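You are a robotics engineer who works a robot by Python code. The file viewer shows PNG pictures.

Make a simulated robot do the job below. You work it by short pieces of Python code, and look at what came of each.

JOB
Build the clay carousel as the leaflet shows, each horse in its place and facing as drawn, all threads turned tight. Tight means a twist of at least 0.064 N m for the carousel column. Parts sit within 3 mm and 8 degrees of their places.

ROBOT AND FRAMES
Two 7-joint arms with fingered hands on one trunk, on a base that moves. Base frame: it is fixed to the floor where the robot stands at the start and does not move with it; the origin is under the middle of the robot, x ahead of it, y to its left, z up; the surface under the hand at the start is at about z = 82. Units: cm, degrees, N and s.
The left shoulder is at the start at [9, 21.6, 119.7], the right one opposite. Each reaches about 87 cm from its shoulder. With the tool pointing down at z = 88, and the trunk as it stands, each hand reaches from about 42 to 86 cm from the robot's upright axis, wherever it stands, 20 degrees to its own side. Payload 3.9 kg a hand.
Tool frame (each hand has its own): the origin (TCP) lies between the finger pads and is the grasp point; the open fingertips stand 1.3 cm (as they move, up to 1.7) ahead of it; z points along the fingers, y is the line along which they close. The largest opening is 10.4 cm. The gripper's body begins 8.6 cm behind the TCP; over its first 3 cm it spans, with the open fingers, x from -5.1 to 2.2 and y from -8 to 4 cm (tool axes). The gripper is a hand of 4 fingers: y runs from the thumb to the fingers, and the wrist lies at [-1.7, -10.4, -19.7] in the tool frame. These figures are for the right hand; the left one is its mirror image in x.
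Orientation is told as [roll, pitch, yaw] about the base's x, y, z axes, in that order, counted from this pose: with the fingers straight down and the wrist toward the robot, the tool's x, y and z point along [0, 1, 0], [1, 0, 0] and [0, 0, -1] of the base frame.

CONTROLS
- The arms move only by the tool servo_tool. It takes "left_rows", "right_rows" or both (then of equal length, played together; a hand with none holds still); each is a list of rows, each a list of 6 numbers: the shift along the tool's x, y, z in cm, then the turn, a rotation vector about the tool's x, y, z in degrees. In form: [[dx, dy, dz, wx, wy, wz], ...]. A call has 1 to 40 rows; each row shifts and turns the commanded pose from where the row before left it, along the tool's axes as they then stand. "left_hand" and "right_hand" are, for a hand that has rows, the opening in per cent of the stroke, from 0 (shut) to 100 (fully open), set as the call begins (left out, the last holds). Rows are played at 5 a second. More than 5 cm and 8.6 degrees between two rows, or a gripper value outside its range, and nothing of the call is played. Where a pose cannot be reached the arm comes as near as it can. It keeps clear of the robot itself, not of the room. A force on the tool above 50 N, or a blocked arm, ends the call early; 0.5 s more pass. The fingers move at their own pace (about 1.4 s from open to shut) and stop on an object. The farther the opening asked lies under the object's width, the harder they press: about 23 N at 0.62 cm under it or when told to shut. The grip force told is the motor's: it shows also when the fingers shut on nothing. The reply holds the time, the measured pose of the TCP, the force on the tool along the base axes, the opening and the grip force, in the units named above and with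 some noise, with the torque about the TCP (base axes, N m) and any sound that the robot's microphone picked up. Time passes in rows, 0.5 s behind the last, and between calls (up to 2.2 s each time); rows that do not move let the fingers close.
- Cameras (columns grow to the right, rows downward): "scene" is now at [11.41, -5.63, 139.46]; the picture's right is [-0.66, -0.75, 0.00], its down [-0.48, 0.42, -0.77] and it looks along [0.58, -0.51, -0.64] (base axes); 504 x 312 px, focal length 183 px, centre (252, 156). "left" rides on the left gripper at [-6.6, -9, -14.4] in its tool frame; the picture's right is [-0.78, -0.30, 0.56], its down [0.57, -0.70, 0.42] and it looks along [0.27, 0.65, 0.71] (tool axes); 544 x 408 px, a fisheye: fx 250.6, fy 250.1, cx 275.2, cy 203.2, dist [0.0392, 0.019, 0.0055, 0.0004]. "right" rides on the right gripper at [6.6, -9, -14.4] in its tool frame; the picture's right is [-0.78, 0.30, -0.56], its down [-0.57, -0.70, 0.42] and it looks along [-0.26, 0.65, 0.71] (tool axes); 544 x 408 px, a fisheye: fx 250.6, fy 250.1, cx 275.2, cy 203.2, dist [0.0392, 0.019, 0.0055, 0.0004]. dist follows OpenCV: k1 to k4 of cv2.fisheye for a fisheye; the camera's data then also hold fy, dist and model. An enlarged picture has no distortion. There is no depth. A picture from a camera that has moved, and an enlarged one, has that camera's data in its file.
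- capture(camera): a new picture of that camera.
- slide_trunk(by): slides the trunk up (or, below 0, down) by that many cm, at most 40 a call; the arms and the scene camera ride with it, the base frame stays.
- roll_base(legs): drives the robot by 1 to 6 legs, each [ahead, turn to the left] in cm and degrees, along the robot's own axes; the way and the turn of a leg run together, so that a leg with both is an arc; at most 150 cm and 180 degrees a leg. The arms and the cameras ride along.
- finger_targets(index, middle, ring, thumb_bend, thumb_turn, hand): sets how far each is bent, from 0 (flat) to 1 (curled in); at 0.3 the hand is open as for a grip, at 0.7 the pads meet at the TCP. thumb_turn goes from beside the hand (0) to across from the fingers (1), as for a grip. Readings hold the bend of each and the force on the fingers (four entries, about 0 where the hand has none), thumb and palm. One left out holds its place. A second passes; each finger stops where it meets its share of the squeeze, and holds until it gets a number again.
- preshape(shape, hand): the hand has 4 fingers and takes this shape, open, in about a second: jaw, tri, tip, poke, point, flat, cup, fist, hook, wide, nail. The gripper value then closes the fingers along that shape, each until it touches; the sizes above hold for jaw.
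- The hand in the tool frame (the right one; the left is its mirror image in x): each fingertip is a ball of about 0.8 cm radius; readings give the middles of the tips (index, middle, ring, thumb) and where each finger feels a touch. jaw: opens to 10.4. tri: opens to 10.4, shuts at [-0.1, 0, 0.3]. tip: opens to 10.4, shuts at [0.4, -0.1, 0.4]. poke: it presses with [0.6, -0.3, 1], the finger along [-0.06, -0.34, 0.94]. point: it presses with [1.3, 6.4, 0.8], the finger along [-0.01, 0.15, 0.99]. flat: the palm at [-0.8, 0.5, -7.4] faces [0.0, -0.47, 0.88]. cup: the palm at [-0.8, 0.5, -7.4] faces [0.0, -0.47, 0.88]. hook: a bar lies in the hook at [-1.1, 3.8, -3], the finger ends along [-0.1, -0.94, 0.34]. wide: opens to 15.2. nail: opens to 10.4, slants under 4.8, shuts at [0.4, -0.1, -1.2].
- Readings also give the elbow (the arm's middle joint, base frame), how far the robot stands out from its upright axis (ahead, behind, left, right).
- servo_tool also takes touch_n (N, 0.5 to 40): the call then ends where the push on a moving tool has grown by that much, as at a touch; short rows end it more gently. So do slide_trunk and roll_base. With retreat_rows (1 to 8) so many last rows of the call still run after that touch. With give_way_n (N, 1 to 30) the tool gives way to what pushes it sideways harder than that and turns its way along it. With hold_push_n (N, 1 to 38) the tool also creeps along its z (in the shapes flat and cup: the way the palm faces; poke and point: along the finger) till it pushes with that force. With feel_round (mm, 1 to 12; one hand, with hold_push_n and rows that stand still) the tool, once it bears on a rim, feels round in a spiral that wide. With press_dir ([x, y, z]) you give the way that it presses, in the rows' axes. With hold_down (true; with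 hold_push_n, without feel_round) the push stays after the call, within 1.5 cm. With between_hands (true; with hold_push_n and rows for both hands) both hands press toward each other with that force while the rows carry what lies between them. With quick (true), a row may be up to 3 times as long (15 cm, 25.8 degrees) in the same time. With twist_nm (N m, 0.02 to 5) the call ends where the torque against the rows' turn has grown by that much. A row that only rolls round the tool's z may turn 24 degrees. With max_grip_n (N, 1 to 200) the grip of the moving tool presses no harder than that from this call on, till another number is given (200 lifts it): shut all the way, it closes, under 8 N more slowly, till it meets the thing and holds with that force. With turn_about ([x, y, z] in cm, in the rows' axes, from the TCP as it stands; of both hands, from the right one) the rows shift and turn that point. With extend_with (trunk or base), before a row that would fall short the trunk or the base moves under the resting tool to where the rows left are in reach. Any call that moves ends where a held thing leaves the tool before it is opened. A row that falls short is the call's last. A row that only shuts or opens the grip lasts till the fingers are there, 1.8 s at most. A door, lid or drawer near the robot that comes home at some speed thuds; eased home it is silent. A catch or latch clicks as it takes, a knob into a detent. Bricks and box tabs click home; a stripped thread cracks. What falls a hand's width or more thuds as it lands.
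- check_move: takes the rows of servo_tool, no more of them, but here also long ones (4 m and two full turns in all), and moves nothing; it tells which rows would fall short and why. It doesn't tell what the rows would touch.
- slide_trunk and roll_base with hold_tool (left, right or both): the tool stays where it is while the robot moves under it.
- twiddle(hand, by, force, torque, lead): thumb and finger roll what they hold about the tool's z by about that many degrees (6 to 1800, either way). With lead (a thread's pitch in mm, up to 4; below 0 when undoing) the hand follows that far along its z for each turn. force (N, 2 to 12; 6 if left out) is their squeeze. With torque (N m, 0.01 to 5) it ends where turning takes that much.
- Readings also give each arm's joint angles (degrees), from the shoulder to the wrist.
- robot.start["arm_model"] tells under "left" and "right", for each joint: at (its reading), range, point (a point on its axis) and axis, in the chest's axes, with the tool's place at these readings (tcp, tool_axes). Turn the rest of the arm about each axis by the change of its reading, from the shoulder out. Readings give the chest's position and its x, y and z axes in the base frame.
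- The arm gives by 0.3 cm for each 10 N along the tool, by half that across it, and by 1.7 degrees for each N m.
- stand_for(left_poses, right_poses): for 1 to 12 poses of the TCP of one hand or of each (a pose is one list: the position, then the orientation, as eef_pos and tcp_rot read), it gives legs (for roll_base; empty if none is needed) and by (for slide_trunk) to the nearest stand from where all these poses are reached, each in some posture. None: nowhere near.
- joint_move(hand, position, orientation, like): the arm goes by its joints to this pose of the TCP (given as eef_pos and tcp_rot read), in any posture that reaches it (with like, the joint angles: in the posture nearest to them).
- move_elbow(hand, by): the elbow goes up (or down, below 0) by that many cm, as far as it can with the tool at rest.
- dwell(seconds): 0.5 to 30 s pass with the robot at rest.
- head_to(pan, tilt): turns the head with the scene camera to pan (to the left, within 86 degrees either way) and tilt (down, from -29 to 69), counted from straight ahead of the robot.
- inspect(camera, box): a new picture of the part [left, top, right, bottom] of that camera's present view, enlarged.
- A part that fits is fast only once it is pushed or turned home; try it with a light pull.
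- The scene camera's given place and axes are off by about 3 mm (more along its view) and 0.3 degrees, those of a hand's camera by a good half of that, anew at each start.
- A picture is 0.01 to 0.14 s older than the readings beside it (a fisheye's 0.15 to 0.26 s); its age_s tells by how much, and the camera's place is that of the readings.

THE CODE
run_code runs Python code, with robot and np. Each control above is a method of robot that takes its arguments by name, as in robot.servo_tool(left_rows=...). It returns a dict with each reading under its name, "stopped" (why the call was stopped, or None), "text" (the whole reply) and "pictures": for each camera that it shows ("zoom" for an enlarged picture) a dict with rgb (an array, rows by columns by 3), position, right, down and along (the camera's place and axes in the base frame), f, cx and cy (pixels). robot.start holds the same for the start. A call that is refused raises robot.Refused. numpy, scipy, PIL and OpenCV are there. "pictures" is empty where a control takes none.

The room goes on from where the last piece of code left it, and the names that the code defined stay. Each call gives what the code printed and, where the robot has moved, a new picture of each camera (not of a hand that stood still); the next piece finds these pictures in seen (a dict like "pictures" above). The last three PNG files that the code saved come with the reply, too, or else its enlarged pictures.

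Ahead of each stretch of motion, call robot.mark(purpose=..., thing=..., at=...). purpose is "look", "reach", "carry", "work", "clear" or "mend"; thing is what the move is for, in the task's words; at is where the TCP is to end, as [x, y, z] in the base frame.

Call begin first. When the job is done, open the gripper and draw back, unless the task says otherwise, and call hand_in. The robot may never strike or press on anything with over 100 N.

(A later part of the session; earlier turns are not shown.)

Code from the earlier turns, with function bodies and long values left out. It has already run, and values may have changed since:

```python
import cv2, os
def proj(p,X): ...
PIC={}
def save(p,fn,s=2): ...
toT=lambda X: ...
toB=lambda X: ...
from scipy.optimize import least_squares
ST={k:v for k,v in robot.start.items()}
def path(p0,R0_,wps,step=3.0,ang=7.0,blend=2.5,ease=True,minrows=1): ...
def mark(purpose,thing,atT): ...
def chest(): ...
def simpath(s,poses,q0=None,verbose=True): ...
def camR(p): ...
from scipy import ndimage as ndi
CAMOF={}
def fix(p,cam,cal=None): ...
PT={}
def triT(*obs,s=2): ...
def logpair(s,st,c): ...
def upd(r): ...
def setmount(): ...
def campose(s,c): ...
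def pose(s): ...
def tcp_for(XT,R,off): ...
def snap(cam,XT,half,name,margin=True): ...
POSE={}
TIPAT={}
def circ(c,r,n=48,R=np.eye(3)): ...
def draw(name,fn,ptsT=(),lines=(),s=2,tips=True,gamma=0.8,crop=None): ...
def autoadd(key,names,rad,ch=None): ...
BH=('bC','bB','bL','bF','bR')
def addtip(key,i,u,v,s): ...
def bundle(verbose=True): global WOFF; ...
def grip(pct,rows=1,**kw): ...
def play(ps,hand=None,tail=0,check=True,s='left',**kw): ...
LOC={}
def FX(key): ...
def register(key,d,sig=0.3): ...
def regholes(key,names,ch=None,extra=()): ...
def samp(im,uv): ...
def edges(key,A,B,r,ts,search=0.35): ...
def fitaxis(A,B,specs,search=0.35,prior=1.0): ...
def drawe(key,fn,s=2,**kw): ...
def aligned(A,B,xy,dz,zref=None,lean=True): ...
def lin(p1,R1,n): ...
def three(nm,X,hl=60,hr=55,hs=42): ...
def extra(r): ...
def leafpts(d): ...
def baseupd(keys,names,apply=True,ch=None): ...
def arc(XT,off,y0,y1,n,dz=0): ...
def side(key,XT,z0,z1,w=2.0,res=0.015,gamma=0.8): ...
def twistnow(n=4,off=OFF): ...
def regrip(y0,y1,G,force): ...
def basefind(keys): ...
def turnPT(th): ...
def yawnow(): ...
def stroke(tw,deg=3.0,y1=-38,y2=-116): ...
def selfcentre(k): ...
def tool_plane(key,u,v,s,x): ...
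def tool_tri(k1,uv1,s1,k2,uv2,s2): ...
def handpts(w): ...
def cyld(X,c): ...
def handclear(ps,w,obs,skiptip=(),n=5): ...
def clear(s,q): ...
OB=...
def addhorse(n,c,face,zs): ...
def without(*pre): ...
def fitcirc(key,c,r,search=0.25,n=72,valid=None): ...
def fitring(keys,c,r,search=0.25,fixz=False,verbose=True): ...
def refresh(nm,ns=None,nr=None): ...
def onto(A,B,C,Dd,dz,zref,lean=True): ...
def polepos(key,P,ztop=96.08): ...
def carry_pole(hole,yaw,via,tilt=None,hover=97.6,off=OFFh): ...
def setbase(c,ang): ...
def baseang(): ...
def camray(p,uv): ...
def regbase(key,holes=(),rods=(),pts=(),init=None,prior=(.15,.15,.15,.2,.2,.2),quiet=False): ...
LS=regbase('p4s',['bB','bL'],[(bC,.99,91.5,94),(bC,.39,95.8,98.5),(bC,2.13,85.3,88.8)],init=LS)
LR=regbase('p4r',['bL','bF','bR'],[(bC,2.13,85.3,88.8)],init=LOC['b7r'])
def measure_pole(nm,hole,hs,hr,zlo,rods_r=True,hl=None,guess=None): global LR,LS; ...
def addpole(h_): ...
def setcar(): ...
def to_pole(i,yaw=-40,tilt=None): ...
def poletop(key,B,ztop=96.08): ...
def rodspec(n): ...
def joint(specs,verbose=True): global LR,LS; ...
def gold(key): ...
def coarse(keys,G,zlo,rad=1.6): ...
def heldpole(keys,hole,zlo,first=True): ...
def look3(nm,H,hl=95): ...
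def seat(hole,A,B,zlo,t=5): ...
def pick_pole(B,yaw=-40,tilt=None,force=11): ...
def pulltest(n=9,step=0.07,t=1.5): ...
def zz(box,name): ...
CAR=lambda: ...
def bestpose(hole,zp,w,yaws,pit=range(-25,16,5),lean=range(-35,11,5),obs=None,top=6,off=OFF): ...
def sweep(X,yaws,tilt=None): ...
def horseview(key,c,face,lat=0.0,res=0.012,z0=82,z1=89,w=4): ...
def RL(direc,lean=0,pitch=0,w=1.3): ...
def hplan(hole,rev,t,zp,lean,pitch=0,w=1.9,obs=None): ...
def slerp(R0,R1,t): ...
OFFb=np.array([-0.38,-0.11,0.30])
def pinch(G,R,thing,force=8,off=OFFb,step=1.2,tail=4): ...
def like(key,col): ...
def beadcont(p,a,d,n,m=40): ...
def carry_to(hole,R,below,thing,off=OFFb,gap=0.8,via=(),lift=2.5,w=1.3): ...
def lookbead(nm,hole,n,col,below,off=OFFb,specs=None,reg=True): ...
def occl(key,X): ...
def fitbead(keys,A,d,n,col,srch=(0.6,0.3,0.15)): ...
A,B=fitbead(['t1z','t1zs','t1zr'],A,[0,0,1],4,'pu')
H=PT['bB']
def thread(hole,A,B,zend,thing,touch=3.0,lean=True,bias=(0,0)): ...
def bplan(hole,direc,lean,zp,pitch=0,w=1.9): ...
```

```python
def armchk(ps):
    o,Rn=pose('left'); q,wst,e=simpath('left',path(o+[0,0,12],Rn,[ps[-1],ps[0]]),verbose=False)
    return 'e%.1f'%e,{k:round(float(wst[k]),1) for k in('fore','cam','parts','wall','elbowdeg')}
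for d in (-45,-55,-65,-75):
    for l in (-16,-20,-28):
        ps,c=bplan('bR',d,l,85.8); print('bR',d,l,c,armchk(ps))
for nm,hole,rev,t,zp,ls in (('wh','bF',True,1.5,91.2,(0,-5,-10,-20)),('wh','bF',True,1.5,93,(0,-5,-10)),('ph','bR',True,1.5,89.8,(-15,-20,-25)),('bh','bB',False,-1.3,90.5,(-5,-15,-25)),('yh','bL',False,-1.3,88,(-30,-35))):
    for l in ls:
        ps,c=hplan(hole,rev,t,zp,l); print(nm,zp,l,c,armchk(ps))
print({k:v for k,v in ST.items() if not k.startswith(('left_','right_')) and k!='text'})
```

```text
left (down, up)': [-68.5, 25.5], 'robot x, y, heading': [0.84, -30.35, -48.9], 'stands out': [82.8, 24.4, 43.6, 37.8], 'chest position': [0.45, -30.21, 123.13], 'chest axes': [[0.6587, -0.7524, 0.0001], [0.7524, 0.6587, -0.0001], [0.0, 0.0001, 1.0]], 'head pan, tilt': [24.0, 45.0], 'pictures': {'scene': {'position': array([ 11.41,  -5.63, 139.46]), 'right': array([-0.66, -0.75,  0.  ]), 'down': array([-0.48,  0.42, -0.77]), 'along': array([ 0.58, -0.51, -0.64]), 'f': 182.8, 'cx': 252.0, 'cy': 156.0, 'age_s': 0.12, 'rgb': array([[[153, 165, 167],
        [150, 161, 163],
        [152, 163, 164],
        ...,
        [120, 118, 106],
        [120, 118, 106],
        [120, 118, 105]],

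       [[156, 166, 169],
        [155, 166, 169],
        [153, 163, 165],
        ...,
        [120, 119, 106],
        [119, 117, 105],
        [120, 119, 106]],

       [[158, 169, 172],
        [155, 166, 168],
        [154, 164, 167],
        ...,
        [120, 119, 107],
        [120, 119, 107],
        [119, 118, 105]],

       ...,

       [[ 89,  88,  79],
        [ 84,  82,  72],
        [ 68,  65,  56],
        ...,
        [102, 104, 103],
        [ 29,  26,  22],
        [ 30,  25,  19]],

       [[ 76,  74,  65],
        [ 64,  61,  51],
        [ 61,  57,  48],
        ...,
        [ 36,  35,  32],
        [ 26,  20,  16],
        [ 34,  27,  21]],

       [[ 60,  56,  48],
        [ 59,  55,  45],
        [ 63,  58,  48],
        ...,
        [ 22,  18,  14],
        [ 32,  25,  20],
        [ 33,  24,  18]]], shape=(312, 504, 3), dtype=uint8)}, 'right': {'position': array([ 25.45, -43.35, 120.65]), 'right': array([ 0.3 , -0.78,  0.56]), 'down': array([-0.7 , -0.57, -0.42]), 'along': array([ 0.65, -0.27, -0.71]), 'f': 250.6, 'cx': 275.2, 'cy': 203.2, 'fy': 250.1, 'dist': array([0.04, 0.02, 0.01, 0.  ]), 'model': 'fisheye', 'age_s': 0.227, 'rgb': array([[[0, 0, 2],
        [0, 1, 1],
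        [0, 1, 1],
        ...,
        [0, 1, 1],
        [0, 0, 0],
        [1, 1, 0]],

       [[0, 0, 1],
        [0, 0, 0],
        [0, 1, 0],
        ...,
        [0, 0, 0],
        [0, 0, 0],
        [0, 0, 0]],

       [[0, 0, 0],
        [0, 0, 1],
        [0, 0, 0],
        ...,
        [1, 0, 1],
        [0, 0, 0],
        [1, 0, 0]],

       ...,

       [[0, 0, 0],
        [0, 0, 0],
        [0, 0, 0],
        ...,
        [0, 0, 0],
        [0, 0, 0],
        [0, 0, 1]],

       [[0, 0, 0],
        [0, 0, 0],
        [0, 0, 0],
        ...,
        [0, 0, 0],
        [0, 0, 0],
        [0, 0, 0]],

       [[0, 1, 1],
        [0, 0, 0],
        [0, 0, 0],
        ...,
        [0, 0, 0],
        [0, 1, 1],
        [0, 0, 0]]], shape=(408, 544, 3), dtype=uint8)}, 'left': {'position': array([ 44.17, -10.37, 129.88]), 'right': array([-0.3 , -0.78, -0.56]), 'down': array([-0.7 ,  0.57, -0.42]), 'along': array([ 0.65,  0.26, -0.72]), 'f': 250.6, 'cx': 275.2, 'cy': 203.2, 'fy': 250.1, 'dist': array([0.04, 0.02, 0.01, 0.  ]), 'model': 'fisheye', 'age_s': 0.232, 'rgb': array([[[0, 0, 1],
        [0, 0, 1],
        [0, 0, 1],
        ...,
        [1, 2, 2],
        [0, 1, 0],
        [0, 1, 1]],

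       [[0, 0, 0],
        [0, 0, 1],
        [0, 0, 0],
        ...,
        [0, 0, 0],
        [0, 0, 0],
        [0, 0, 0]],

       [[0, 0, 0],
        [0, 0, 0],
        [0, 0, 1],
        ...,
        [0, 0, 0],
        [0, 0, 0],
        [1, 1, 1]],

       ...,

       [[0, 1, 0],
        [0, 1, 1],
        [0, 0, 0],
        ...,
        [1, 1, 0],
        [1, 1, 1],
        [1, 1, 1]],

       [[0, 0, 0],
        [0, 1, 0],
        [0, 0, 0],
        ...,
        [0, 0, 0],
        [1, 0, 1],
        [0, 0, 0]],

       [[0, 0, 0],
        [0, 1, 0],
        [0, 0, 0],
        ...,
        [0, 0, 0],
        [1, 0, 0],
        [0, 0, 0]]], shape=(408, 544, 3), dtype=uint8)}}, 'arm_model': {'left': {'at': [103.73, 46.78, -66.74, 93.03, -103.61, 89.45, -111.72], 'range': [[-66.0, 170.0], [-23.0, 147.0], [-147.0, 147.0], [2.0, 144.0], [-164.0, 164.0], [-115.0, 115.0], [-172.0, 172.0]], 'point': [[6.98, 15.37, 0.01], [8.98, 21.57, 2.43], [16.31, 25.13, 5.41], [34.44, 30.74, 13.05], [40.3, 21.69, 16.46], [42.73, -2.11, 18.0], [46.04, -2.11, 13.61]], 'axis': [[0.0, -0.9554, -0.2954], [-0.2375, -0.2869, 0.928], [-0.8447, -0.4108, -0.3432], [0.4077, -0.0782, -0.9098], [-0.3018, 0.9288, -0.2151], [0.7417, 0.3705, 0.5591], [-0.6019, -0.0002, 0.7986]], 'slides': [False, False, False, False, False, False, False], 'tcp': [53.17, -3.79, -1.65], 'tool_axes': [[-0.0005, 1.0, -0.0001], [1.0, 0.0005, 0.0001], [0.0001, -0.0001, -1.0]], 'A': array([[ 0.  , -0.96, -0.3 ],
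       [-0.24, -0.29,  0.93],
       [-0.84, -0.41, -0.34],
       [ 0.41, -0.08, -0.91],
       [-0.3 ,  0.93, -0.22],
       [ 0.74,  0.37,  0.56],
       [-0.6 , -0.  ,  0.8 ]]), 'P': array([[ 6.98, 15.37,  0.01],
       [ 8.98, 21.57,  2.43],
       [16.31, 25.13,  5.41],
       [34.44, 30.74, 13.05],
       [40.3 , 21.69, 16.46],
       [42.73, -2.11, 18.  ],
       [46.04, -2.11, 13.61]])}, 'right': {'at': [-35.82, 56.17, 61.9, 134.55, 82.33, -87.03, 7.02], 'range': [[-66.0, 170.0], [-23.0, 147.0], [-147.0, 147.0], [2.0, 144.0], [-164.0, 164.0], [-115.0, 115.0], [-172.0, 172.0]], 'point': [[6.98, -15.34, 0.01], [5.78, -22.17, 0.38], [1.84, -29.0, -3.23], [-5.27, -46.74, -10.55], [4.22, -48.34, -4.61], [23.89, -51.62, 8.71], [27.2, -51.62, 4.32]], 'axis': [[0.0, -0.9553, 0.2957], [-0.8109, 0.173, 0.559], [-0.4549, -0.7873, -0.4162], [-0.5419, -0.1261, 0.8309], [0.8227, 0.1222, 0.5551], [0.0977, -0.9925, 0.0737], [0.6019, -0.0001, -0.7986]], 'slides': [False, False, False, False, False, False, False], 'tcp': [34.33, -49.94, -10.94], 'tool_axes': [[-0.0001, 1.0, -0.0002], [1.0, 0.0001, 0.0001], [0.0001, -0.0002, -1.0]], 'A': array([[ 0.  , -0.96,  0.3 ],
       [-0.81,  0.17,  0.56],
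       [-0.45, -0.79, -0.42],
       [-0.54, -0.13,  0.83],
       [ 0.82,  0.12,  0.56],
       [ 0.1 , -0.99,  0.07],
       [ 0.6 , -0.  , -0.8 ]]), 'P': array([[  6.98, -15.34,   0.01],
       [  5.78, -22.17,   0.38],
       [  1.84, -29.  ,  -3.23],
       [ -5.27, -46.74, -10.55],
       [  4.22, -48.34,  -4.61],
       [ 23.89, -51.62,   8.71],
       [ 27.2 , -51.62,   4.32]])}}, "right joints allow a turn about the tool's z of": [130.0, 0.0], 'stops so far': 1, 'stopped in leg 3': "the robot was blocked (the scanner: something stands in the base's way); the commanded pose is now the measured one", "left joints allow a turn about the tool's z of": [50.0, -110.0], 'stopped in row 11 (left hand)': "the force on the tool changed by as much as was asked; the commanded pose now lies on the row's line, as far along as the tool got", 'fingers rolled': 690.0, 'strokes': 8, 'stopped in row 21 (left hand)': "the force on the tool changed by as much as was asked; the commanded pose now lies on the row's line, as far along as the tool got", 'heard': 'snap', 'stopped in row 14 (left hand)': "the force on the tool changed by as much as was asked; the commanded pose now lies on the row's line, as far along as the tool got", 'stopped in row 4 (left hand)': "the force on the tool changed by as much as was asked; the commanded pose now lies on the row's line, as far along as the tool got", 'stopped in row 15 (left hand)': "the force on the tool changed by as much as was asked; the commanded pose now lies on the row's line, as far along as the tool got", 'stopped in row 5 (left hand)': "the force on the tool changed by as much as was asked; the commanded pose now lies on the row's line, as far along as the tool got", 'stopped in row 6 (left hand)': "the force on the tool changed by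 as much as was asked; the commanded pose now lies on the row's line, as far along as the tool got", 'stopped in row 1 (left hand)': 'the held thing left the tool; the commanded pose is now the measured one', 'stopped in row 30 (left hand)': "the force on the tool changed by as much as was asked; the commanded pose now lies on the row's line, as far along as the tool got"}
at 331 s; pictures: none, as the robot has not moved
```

```python
for d in (-45,-55,-65,-75):
    for l in (-16,-20,-28):
        ps,c=bplan('bR',d,l,85.8); print('bR',d,l,c,armchk(ps))
for nm,hole,rev,t,zp,ls in (('wh','bF',True,1.5,91.2,(0,-5,-10,-20)),('wh','bF',True,1.5,93,(0,-5,-10)),('ph','bR',True,1.5,89.8,(-15,-20,-25)),('bh','bB',False,-1.3,90.5,(-5,-15,-25)),('yh','bL',False,-1.3,88,(-30,-35))):
    for l in ls:
        ps,c=hplan(hole,rev,t,zp,l); print(nm,zp,l,c,armchk(ps))
print(ST['chest position'],ST['stands out'])
```

```text
bR -45 -16 {'PbB': (-1.25, 'wris'), 'drum': (-0.87, 'thum'), 'shaft': (0.26, 'thum')} ('e0.0', {'fore': 9.3, 'cam': 14.1, 'parts': 1.7, 'wall': 16.6, 'elbowdeg': 67.0})
bR -45 -20 {'PbB': (-1.19, 'wris'), 'drum': (-0.58, 'thum'), 'shaft': (0.55, 'thum')} ('e0.0', {'fore': 10.4, 'cam': 14.9, 'parts': 2.2, 'wall': 16.4, 'elbowdeg': 65.9})
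bR -45 -28 {'PbB': (-0.31, 'wris'), 'drum': (-0.22, 'thum'), 'base': (0.62, 'indeT')} ('e0.0', {'fore': 12.7, 'cam': 16.3, 'parts': 3.0, 'wall': 14.8, 'elbowdeg': 62.6})
bR -55 -16 {'PbB': (-0.74, 'wris'), 'drum': (-0.21, 'thum'), 'PbR': (0.44, 'palm')} ('e0.0', {'fore': 11.1, 'cam': 14.7, 'parts': 2.4, 'wall': 15.5, 'elbowdeg': 62.8})
bR -55 -20 {'PbB': (-0.34, 'wris'), 'drum': (0.02, 'thum'), 'base': (0.61, 'thumT')} ('e0.0', {'fore': 12.3, 'cam': 15.7, 'parts': 2.6, 'wall': 14.4, 'elbowdeg': 60.2})
bR -55 -28 {'drum': (0.26, 'thum'), 'base': (0.62, 'indeT'), 'PbB': (0.85, 'wris')} ('e0.0', {'fore': 14.5, 'cam': 16.5, 'parts': 3.1, 'wall': 12.3, 'elbowdeg': 53.3})
bR -65 -16 {'PbB': (0.16, 'wris'), 'drum': (0.4, 'thum'), 'PbR': (0.44, 'palm')} ('e0.0', {'fore': 12.7, 'cam': 15.6, 'parts': 2.6, 'wall': 13.4, 'elbowdeg': 55.9})
bR -65 -20 {'drum': (0.52, 'thum'), 'base': (0.61, 'thumT'), 'PbB': (0.74, 'wris')} ('e0.0', {'fore': 13.7, 'cam': 16.3, 'parts': 3.0, 'wall': 12.2, 'elbowdeg': 51.1})
bR -65 -28 {'base': (0.62, 'indeT'), 'drum': (0.76, 'thum'), 'PbR': (1.06, 'inde')} ('e0.0', {'fore': 14.8, 'cam': 16.7, 'parts': 4.1, 'wall': 9.9, 'elbowdeg': 35.7})
bR -75 -16 {'PbR': (0.44, 'palm'), 'base': (0.6, 'thumT'), 'drum': (0.91, 'thum')} ('e0.0', {'fore': 13.6, 'cam': 16.3, 'parts': 3.4, 'wall': 11.2, 'elbowdeg': 44.6})
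bR -75 -20 {'base': (0.61, 'thumT'), 'drum': (1.04, 'thum'), 'PbR': (1.04, 'inde')} ('e0.0', {'fore': 13.7, 'cam': 16.5, 'parts': 4.1, 'wall': 10.0, 'elbowdeg': 33.4})
bR -75 -28 {'base': (0.62, 'indeT'), 'PbR': (1.06, 'inde'), 'drum': (1.18, 'thumT')} ('e2.0', {'fore': 14.6, 'cam': 16.9, 'parts': 4.3, 'wall': 7.5, 'elbowdeg': 20.7})
wh 91.2 0 {'shaft': (-0.35, 'thum'), 'pin': (-0.09, 'thum'), 'drum': (0.98, 'thumT')} ('e0.0', {'fore': 10.4, 'cam': 13.2, 'parts': 6.3, 'wall': 14.2, 'elbowdeg': 57.4})
wh 91.2 -5 {'shaft': (-0.16, 'thum'), 'pin': (0.14, 'thum'), 'drum': (0.99, 'thumT')} ('e0.0', {'fore': 10.7, 'cam': 14.1, 'parts': 6.5, 'wall': 12.6, 'elbowdeg': 46.7})
wh 91.2 -10 {'shaft': (0.07, 'thum'), 'pin': (0.44, 'thum'), 'drum': (1.01, 'thumT')} ('e0.0', {'fore': 9.9, 'cam': 15.1, 'parts': 6.8, 'wall': 11.1, 'elbowdeg': 22.5})
wh 91.2 -20 {'shaft': (0.57, 'thum'), 'PbR': (0.85, 'thum'), 'drum': (1.02, 'thumT')} ('e3.3', {'fore': 9.4, 'cam': 14.9, 'parts': 6.3, 'wall': 9.2, 'elbowdeg': 16.0})
wh 93 0 {'pin': (-0.09, 'thum'), 'shaft': (0.37, 'thum'), 'PbF': (1.45, 'thum')} ('e0.0', {'fore': 10.8, 'cam': 13.1, 'parts': 7.9, 'wall': 14.2, 'elbowdeg': 59.5})
wh 93 -5 {'pin': (0.14, 'thum'), 'shaft': (0.47, 'thum'), 'PbF': (1.5, 'thum')} ('e0.0', {'fore': 11.2, 'cam': 14.1, 'parts': 8.1, 'wall': 12.7, 'elbowdeg': 49.5})
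wh 93 -10 {'pin': (0.44, 'thum'), 'shaft': (0.58, 'thum'), 'PbF': (1.55, 'thum')} ('e0.0', {'fore': 11.0, 'cam': 15.1, 'parts': 8.3, 'wall': 11.1, 'elbowdeg': 32.7})
ph 89.8 -15 {'shaft': (0.16, 'thum'), 'drum': (0.25, 'thum'), 'pin': (0.76, 'thum')} ('e0.0', {'fore': 6.6, 'cam': 14.3, 'parts': 4.3, 'wall': 16.8, 'elbowdeg': 76.2})
ph 89.8 -20 {'drum': (0.3, 'thum'), 'shaft': (0.5, 'thum'), 'PbB': (0.57, 'thum')} ('e0.0', {'fore': 7.7, 'cam': 14.9, 'parts': 4.5, 'wall': 16.7, 'elbowdeg': 77.0})
ph 89.8 -25 {'PbB': (0.23, 'thum'), 'drum': (0.34, 'thum'), 'shaft': (0.83, 'thum')} ('e0.0', {'fore': 8.9, 'cam': 15.6, 'parts': 4.8, 'wall': 16.6, 'elbowdeg': 77.5})
bh 90.5 -5 {'drum': (0.59, 'indeT'), 'shaft': (0.81, 'inde'), 'pin': (1.41, 'inde')} ('e0.0', {'fore': 16.3, 'cam': 16.4, 'parts': 11.1, 'wall': 8.5, 'elbowdeg': 51.0})
bh 90.5 -15 {'drum': (0.6, 'indeT'), 'shaft': (1.22, 'inde'), 'PbR': (1.45, 'mid')} ('e1.3', {'fore': 16.4, 'cam': 16.6, 'parts': 11.2, 'wall': 5.5, 'elbowdeg': 20.6})
bh 90.5 -25 {'drum': (0.61, 'indeT'), 'PbR': (0.99, 'inde'), 'shaft': (1.35, 'inde')} ('e3.7', {'fore': 16.6, 'cam': 16.7, 'parts': 11.0, 'wall': 5.4, 'elbowdeg': 33.7})
yh 88 -30 {'drum': (0.27, 'inde'), 'PbB': (0.84, 'inde'), 'shaft': (1.4, 'inde')} ('e0.0', {'fore': 8.6, 'cam': 8.9, 'parts': 10.1, 'wall': 17.2, 'elbowdeg': 91.5})
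yh 88 -35 {'drum': (0.32, 'inde'), 'PbB': (0.78, 'inde'), 'shaft': (1.45, 'inde')} ('e0.0', {'fore': 9.8, 'cam': 10.2, 'parts': 9.4, 'wall': 17.1, 'elbowdeg': 91.3})
[0.45, -30.21, 123.13] [82.8, 24.4, 43.6, 37.8]
at 331 s; pictures: none, as the robot has not moved
```

```python
def leave_to(X,R,thing,last,pct=22,w=2.3,off=OFFb,out=None,via=(),ztop=101.0,still=2,skip=(),dry=False,step=3.2):
    o,Rn=pose('left'); G=toT(o+Rn@off); X=np.array(X,float)
    if out is None: out=toT(-Rn[:,2])*[1,1,0]*0.6
    p1=np.r_[G[:2]+np.array(out)[:2]*(ztop-G[2]),ztop]
    pts=[p1]+[np.array(v,float) for v in via]; dd=(pts[-1]-X)[:2]; dd/=np.linalg.norm(dd)
    pts+=[np.r_[X[:2]+dd*1.0,X[2]+5],X]
    L=np.r_[0,np.cumsum([np.linalg.norm(a-b) for a,b in zip(pts,pts[1:])])]; wps=[]
    for Y,l in zip(pts,L): Rv=slerp(Rn,R,min(1,l/L[-2])); wps.append((tcp_for(Y,Rv,off),Rv))
    ps=[(o,Rn)]*still+path(o,Rn,wps,step=step,blend=3)
    print(len(ps),handclear(ps[still:],w,OB,skiptip=skip,n=4)); simpath('left',ps)
    if dry: return ps
    mark('clear',last,p1); mark('reach',thing,toT(ps[-1][0]))
    return play(ps,hand=pct,tail=1)
def addbead(h_,top): OB['B'+h_]=(*PT[h_][:2],82,top,.76)
R=RL(-78,-6); P=PT['pu1']
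ps=leave_to([P[0],P[1],89.3],R,'purple spacer','purple spacer',via=[(81,-28,101)],dry=True)
print(ST['left_joint angles'])
```

```text
25 {'PbB': (0.62, 'thumT'), 'drum': (1.57, 'indeT'), 'pu1': (1.68, 'thumT'), 'shaft': (2.7, 'indeT')}
ikerr 0.02 {'fore': 13.9, 'wr': 15.4, 'hand': 22.0, 'cam': 15.8, 'fing': 22.0, 'parts': 8.8, 'wall': 14.4, 'elbowdeg': 69.6} q [  9.  70.  -3.  70. 104. -73. -58.]
[43.9, 37.9, -43.7, 80.4, 59.7, -56.4, 21.1]
at 331 s; pictures: none, as the robot has not moved
```

```python
r=leave_to([P[0],P[1],89.3],R,'purple spacer','purple spacer',via=[(81,-28,101)],pct=24); addbead('bB',89.2)
snap('left',P-[0,0,1],45,'s1'); snap('scene',P-[0,0,2],16,'s1s'); snap('scene',PT['bC']+[0,0,6],42,'s1c')
LOC['s1c']=LS
ln=[[PT[n],PT[n]+[0,0,12.07]] for n in BH[1:]]
draw('s1','a.png',[P],[circ(P,0.45)],s=1.5); draw('s1s','b.png',[P]); draw('s1c','c.png',[PT[n]+[0,0,12.07] for n in BH[1:]],ln,s=2.4,tips=False)
c,rr=fitring(['s1s'],P,0.45,0.15,fixz=True)
```

```text
25 {'PbB': (0.62, 'thumT'), 'drum': (1.57, 'indeT'), 'pu1': (1.68, 'thumT'), 'shaft': (2.7, 'indeT')}
ikerr 0.02 {'fore': 13.9, 'wr': 15.4, 'hand': 22.0, 'cam': 15.8, 'fing': 22.0, 'parts': 8.8, 'wall': 14.4, 'elbowdeg': 69.6} q [  9.  70.  -3.  70. 104. -73. -58.]
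left t=337.2 T [81.48  4.79 89.54] rpyT [ -6.35  -0.57 -62.27] w 2.59 gf 0.1 F [0.0, 0.1, -0.3] M [-0.03, 0.0, 0.0] stop: None
ring ['s1s'] [80.87  4.3  87.05] r 0.45 inliers 65/69
at 337 s; pictures: scene, left, a.png, b.png, c.png
```

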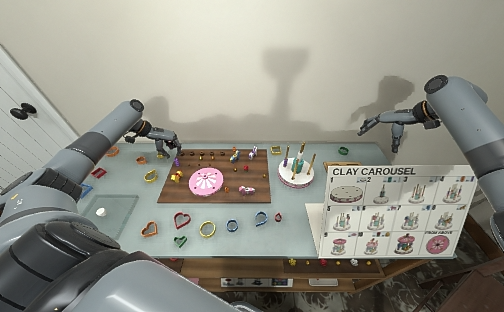

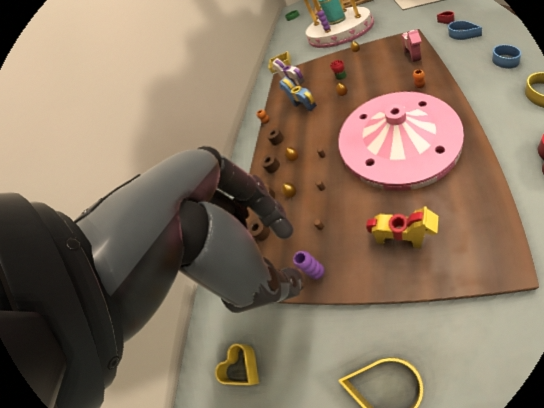

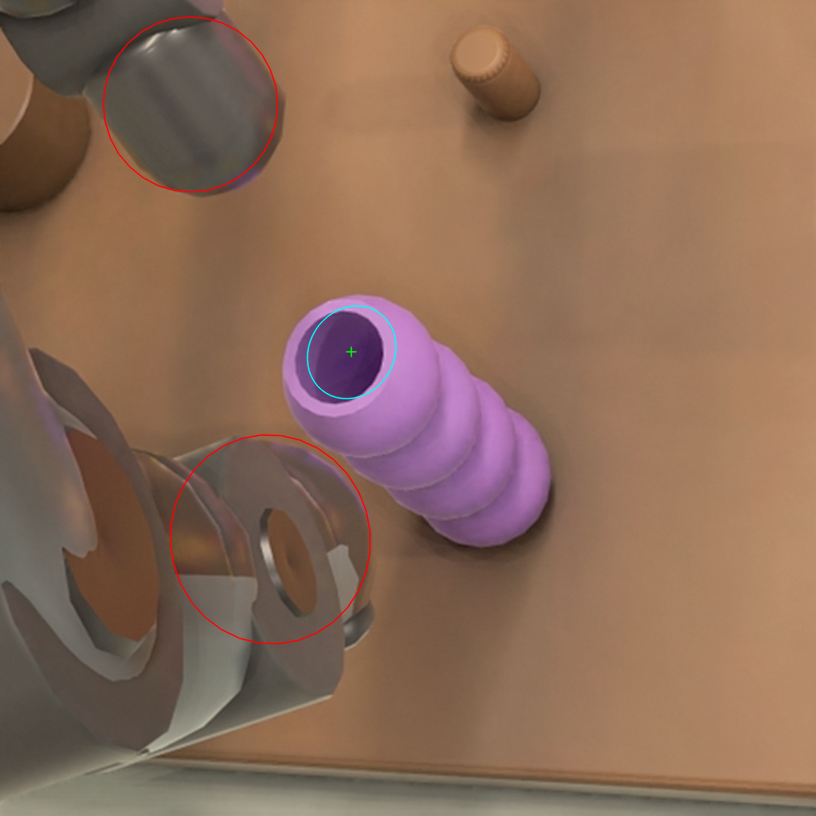

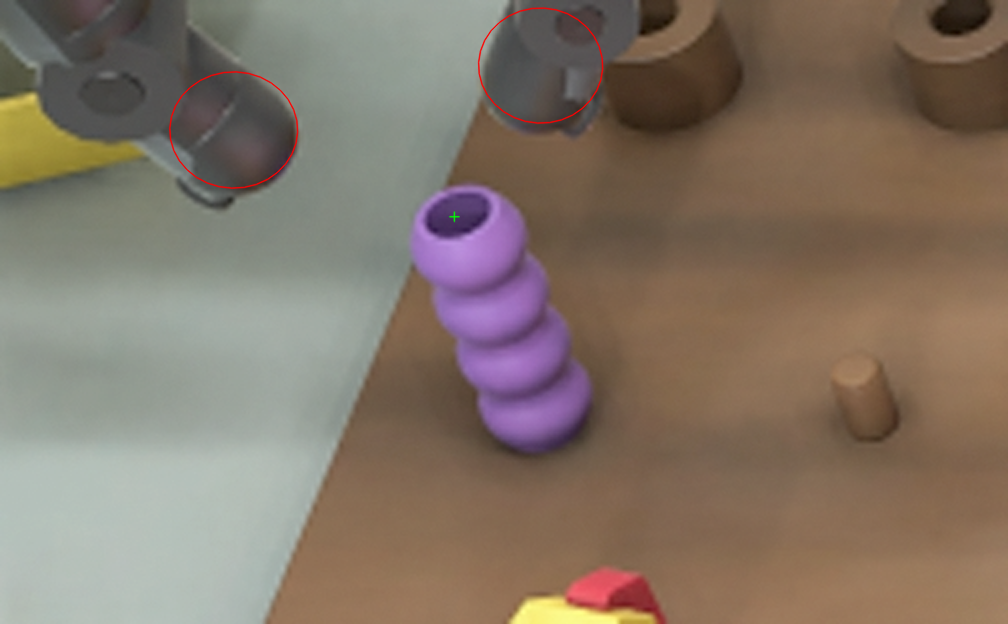

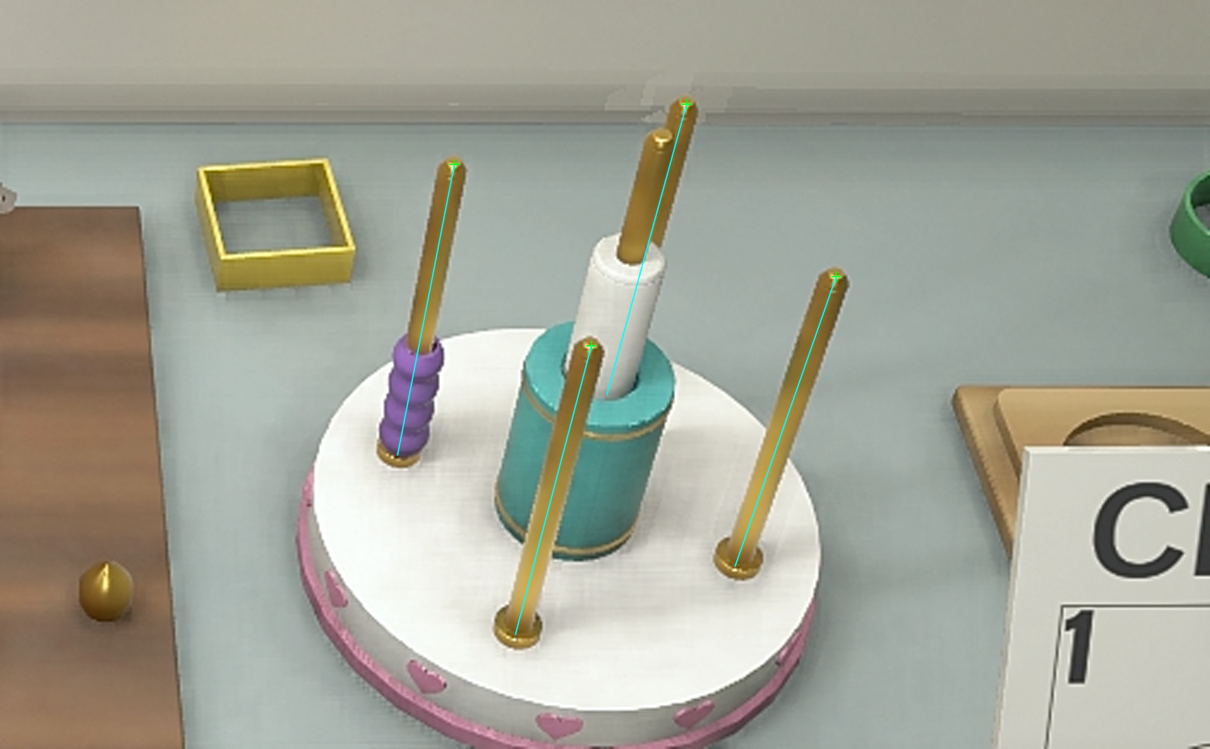

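```python
G=np.array([80.9,4.35,85.9])
r=pinch(G,R,'purple spacer'); t=ST['left_touch']; assert t[0] and t[3] and 0.7<ST['left_grip_width']<1.4
OB.pop('pu1')
r=carry_to('bF',R,3.4,'purple spacer',via=[(73,-41,102.5)],gap=0.5); assert not r['stopped']
UP=lambda h_,z0=90:(h_,z0,95.3)
A,B=lookbead('t2','bF',4,'pu',3.4,specs={'s':['bF','bL'],'r':['bF','bR','bL'],'':['bF','bL']})
```

```text
left t=338.6 T [81.3   4.17 86.23] rpyT [ -6.31  -0.47 -62.27] w 2.59 gf 0.0 F [0.1, -0.1, -0.1] M [-0.01, -0.01, -0.01] stop: None
pinch err [-0.02 -0.27  0.07]
left t=340.1 T [81.39  4.45 86.34] rpyT [ -6.26  -0.51 -62.39] w 1.02 gf 7.9 F [0.2, -0.2, 0.2] M [0.0, -0.01, -0.02] stop: None
[[-0.74, 1.17, 0.43], [1.08, -0.29, -5.12], [3.0, -0.75, -5.95], [0.16, -1.34, 0.29]] [6.3, 0.0, 0.1, 0.1, 6.2, 0.0] [[-0.69, 0.6, 0.37], None, None, [-0.1, -0.67, 0.27]]
29 load [(0.4, 'PbF'), (1.7, 'pin'), (2.5, 'PbL'), (3.4, 'board')] hand {'pin': (2.78, 'indeT'), 'PbF': (3.11, 'thumT'), 'PbL': (4.86, 'thumT')}
ikerr 0.01 {'fore': 8.4, 'wr': 9.9, 'hand': 14.1, 'cam': 8.6, 'fing': 14.1, 'parts': 15.1, 'wall': 14.4, 'elbowdeg': 65.4} q [ 57.  33. -45.  86.  60. -66.  16.]
left t=346.4 T [ 75.25 -53.33 100.33] rpyT [ -6.57  -0.54 -61.87] w 0.96 gf 8.1 F [-0.9, -0.7, 0.1] M [-0.02, 0.03, -0.02] stop: None
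[7.1, 0.0, 0.0, 0.1, 7.2, 0.2]
  t2s [ 0.   -0.01  0.03  0.01 -0.02  0.02] px [] rods 26 mad 0.011
  t2r [-0.55 -0.09 -0.19 -0.09  0.71  0.04] px [] rods 39 mad 0.005
  t2 [ 0.06  0.04 -0.06 -0.11  0.11  0.  ] px [] rods 26 mad 0.006
base [ 76.85 -48.45] angle 65.16
bead foot [ 74.92 -53.3   96.77] lean [-1.1  -0.13] n [48 45 45] mad [0.015, 0.016, 0.013] dr [ 0.01 -0.03  0.  ] dz [-0.    0.06 -0.26]
foot - pole top [ 0.25 -0.14  0.37]
at 346 s; pictures: scene, left, a.png
```

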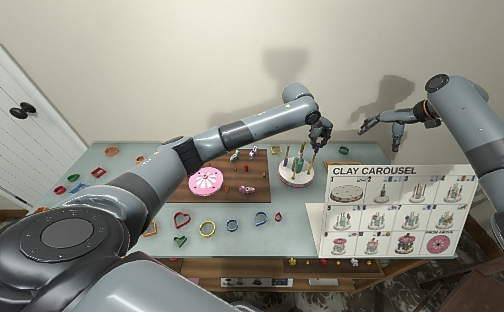

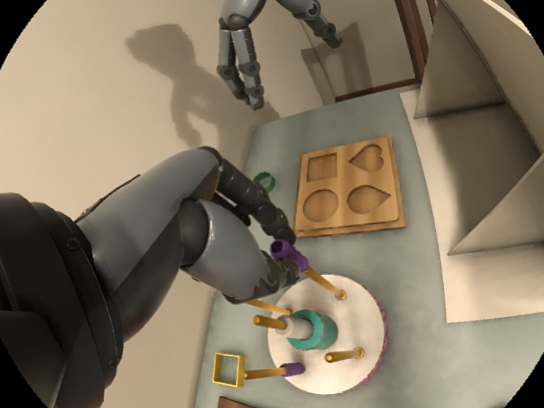

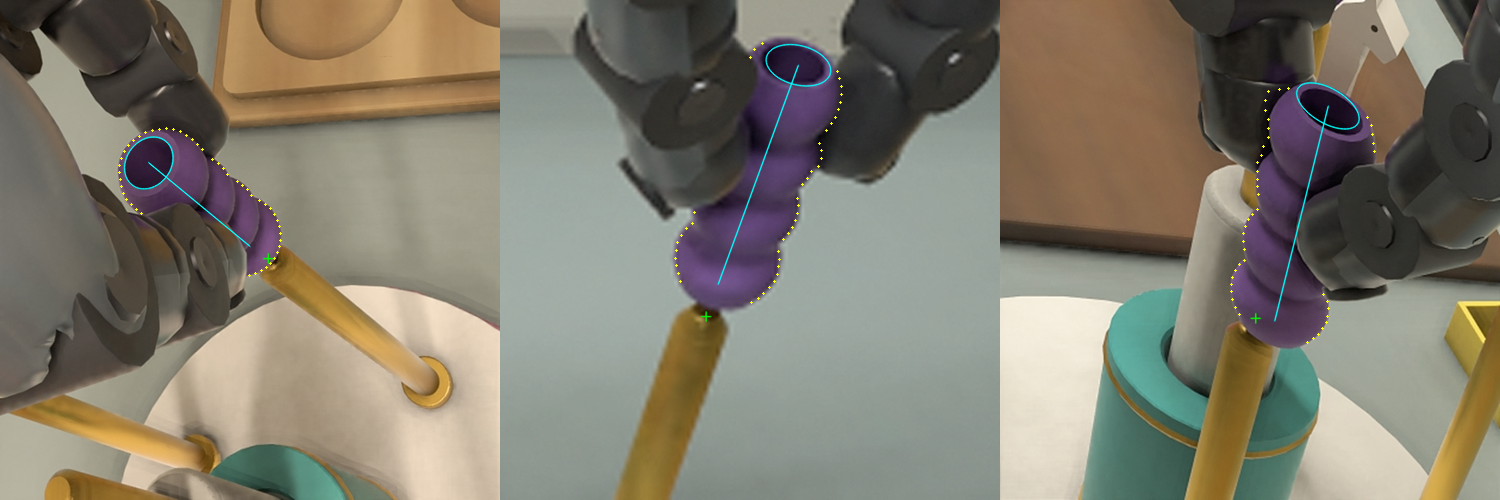

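```python
def thread(hole,A,B,zend,thing,touch=3.0,lean=True,bias=(0,0),w=1.3,dry=False):
    H=PT[hole]+[bias[0],bias[1],0]; gap=A[2]-96.4; g=min(gap,0.5); p1,R1=aligned(A,B,H,-(gap-g),None,lean); z0=pose('left')[0][2]
    tot=96.4+g-zend; zs=[0.25,0.55,0.9,1.3]; n=int(np.ceil((tot-1.3-0.6)/0.5)); zs+=list(np.linspace(1.3,tot-0.6,n+1)[1:])+[tot-0.3,tot]
    ps=lin(p1,R1,2)+[(p1-[0,0,z],R1) for z in zs]
    print(len(ps),handclear(ps,w,without('B'+hole),skiptip=('P'+hole,),n=4)); simpath('left',ps)
    if dry: return ps
    mark('carry',thing,toT(ps[-1][0]))
    r=play(ps,touch_n=touch); print('foot now at z %.2f'%(A[2]-(z0-pose('left')[0][2])),ST['left_finger forces']); return r
for z in (87.7,87.2,86.7): thread('bF',A,B,z,'',dry=True)
H=PT['bF']
r=thread('bF',A,B,87.5,'purple spacer')
three('u1',H+[0,0,7],110,55,36); LOC['u1s']=LS; LOC['u1r']=LR
draw('u1s','a.png',[H],tips=False,s=2.4); draw('u1r','b.png',[H],tips=False,s=1.6); draw('u1','c.png',[H],tips=False,s=1.6)
```

```text
23 {'pin': (0.63, 'palm'), 'PbF': (0.69, 'mid'), 'shaft': (1.15, 'thum'), 'drum': (1.33, 'thumT')}
ikerr 0.00 {'fore': 5.5, 'wr': 7.0, 'hand': 13.7, 'cam': 7.5, 'fing': 14.7, 'parts': 6.5, 'wall': 20.4, 'elbowdeg': 79.3} q [ 52.  29. -49.  79.  57. -57.  13.]
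24 {'pin': (0.24, 'palm'), 'PbF': (0.69, 'mid'), 'shaft': (0.97, 'thum'), 'drum': (1.13, 'thumT')}
ikerr 0.00 {'fore': 5.5, 'wr': 7.0, 'hand': 13.7, 'cam': 7.5, 'fing': 14.7, 'parts': 6.1, 'wall': 20.4, 'elbowdeg': 78.8} q [ 51.  29. -49.  79.  57. -56.  12.]
25 {'pin': (-0.2, 'palm'), 'PbF': (0.69, 'mid'), 'shaft': (0.8, 'thum'), 'drum': (0.95, 'thumT')}
ikerr 0.00 {'fore': 5.5, 'wr': 7.0, 'hand': 13.7, 'cam': 7.5, 'fing': 14.7, 'parts': 5.7, 'wall': 20.4, 'elbowdeg': 78.3} q [ 51.  29. -50.  78.  57. -56.  12.]
23 {'pin': (0.47, 'palm'), 'PbF': (0.69, 'mid'), 'shaft': (1.08, 'thum'), 'drum': (1.25, 'thumT')}
ikerr 0.00 {'fore': 5.5, 'wr': 7.0, 'hand': 13.7, 'cam': 7.5, 'fing': 14.7, 'parts': 6.4, 'wall': 20.4, 'elbowdeg': 79.1} q [ 52.  29. -49.  79.  57. -56.  13.]
left t=351.4 T [ 75.16 -53.01  91.19] rpyT [ -7.71  -0.03 -61.87] w 0.96 gf 8.3 F [-0.1, -0.2, 0.1] M [0.02, -0.02, 0.01] stop: None
foot now at z 87.62 [7.2, 0.0, 0.0, 0.0, 6.8, 0.1]
at 351 s; pictures: scene, left, a.png, b.png, c.png
```

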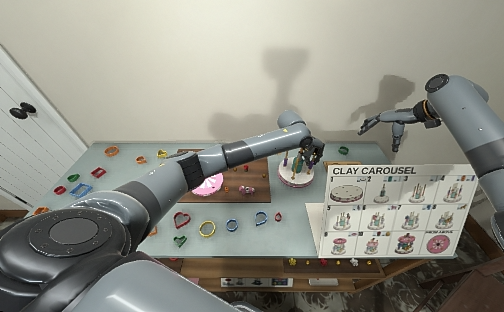

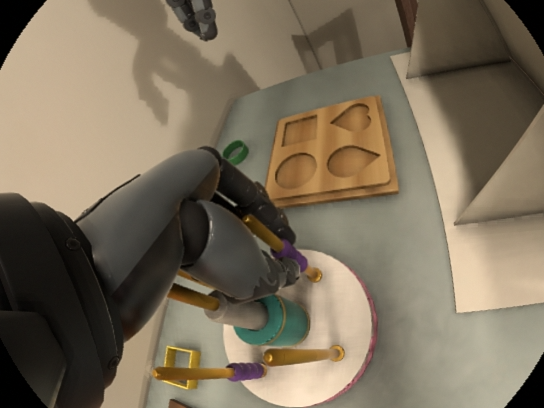

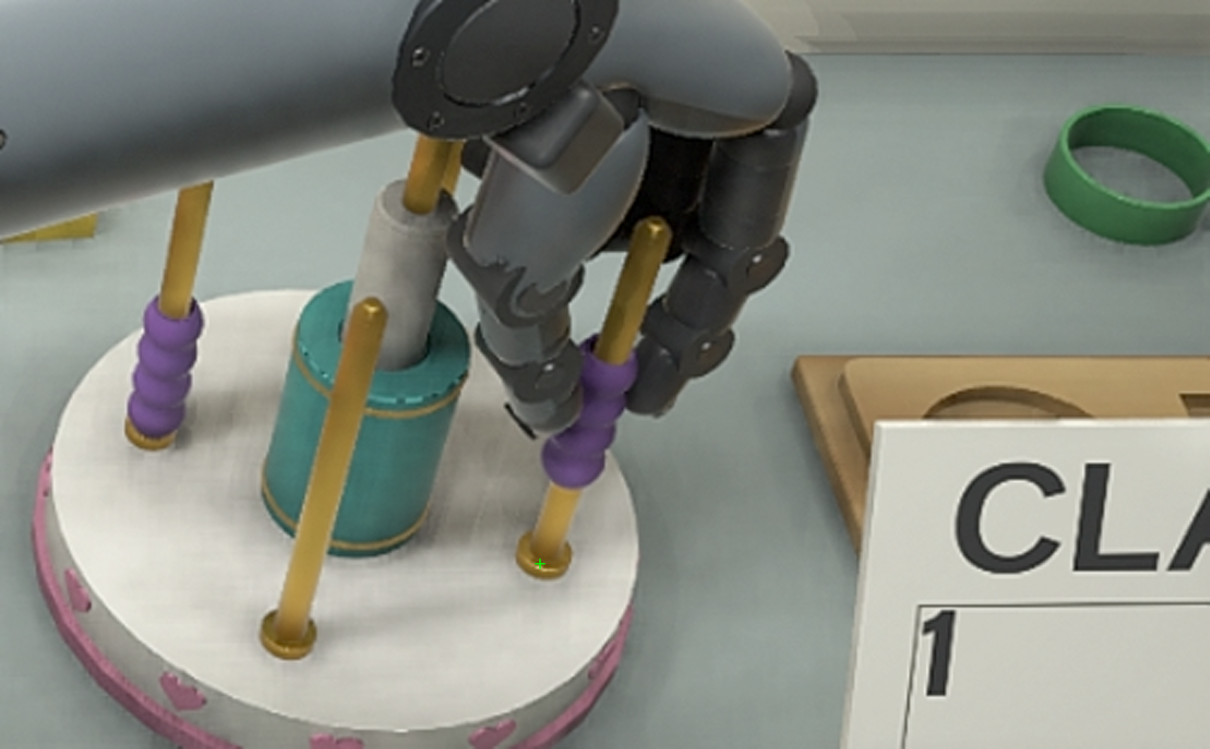

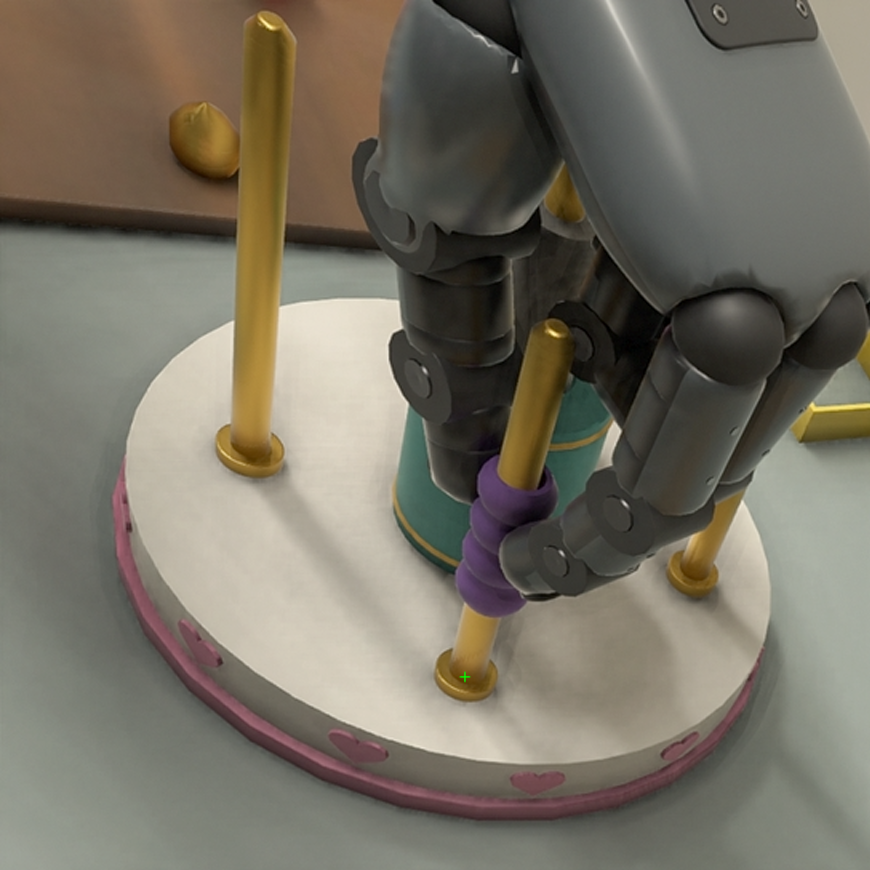

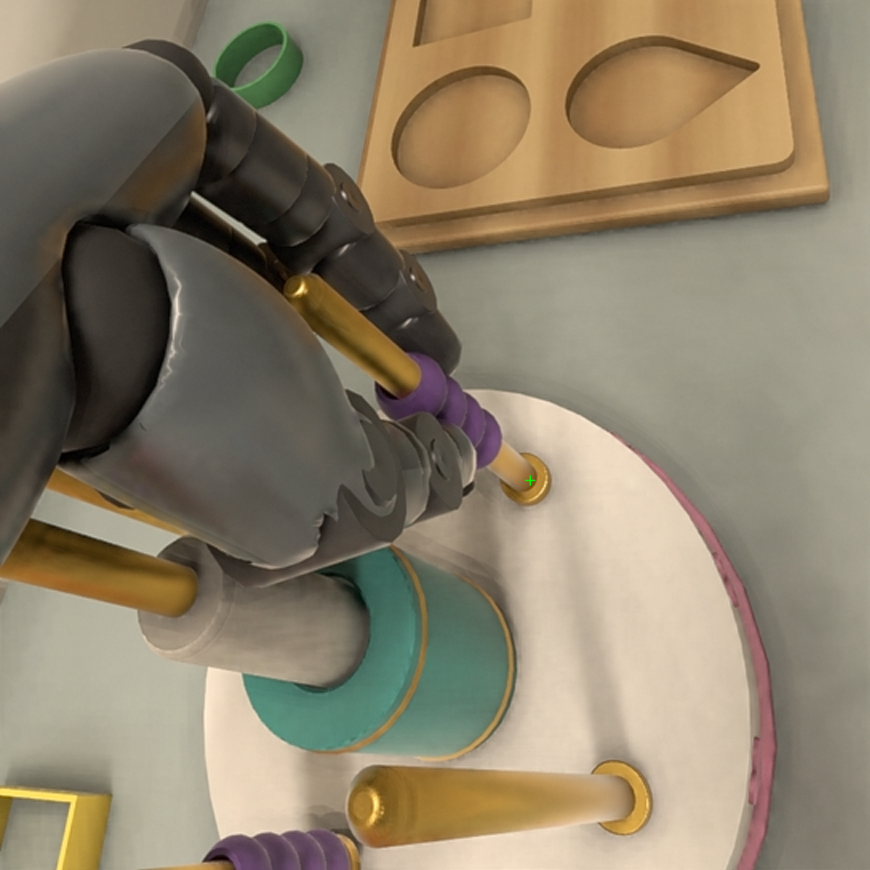

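```python
R=RL(-70,-20); P=PT['or1']
def reachchk(G,R,w,skip):
    print('at grasp',handclear([(tcp_for(np.array(G)+[0,0,z],R,OFFb),R) for z in (0,1,2,3)],w,without(*skip),n=4))
reachchk([P[0],P[1],83.8],R,2.4,['or1'])
ps,c=bplan('bR',-70,-20,85.8); print(c,armchk(ps))
r=leave_to([P[0],P[1],87.2],R,'orange spacer','purple spacer',pct=21,w=2.1,out=(0,0),via=[(71.5,-46,101.5)],still=3); addbead('bF',89.2)
snap('left',P-[0,0,1],45,'s1'); snap('scene',P-[0,0,1],16,'s1s'); snap('scene',PT['bC']+[0,0,6],42,'s1c')
LOC['s1c']=LS
ln=[[PT[n],PT[n]+[0,0,12.07]] for n in BH[1:]]
draw('s1','a.png',[P],[circ(P,0.45)],s=1.5); draw('s1s','b.png',[P]); draw('s1c','c.png',[PT[n]+[0,0,12.07] for n in BH[1:]],ln,s=2.4,tips=False)
c,rr=fitring(['s1s'],P,0.45,0.15,fixz=True); c2,rr=fitring(['s1'],P,0.45,0.2,fixz=True)
```

```text
at grasp {'board': (0.44, 'indeT'), 'roof': (0.78, 'thumT'), 'ph5': (2.08, 'inde'), 'ph4': (2.62, 'inde')}
{'base': (0.61, 'thumT'), 'drum': (0.78, 'thum'), 'PbR': (1.04, 'inde')} ('e0.0', {'fore': 11.2, 'cam': 11.4, 'parts': 3.5, 'wall': 11.0, 'elbowdeg': 43.7})
21 {'PbF': (0.6, 'indeT'), 'pin': (0.77, 'thum'), 'shaft': (1.27, 'thum'), 'or1': (1.75, 'indeT')}
ikerr 0.02 {'fore': 5.7, 'wr': 7.2, 'hand': 13.4, 'cam': 7.7, 'fing': 13.3, 'parts': 6.5, 'wall': 20.3, 'elbowdeg': 79.1} q [ -4.  68. -12. 115.  86. -54.  -5.]
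left t=357.0 T [ 67.34 -19.01  87.27] rpyT [-19.77   2.79 -54.57] w 1.95 gf 0.1 F [0.9, -0.4, 1.0] M [-0.02, -0.06, 0.02] stop: None
ring ['s1s'] [ 66.89 -19.31  84.85] r 0.45 inliers 67/69
ring ['s1'] [ 67.03 -19.36  84.85] r 0.45 inliers 60/72
at 357 s; pictures: scene, left, a.png, b.png, c.png
```

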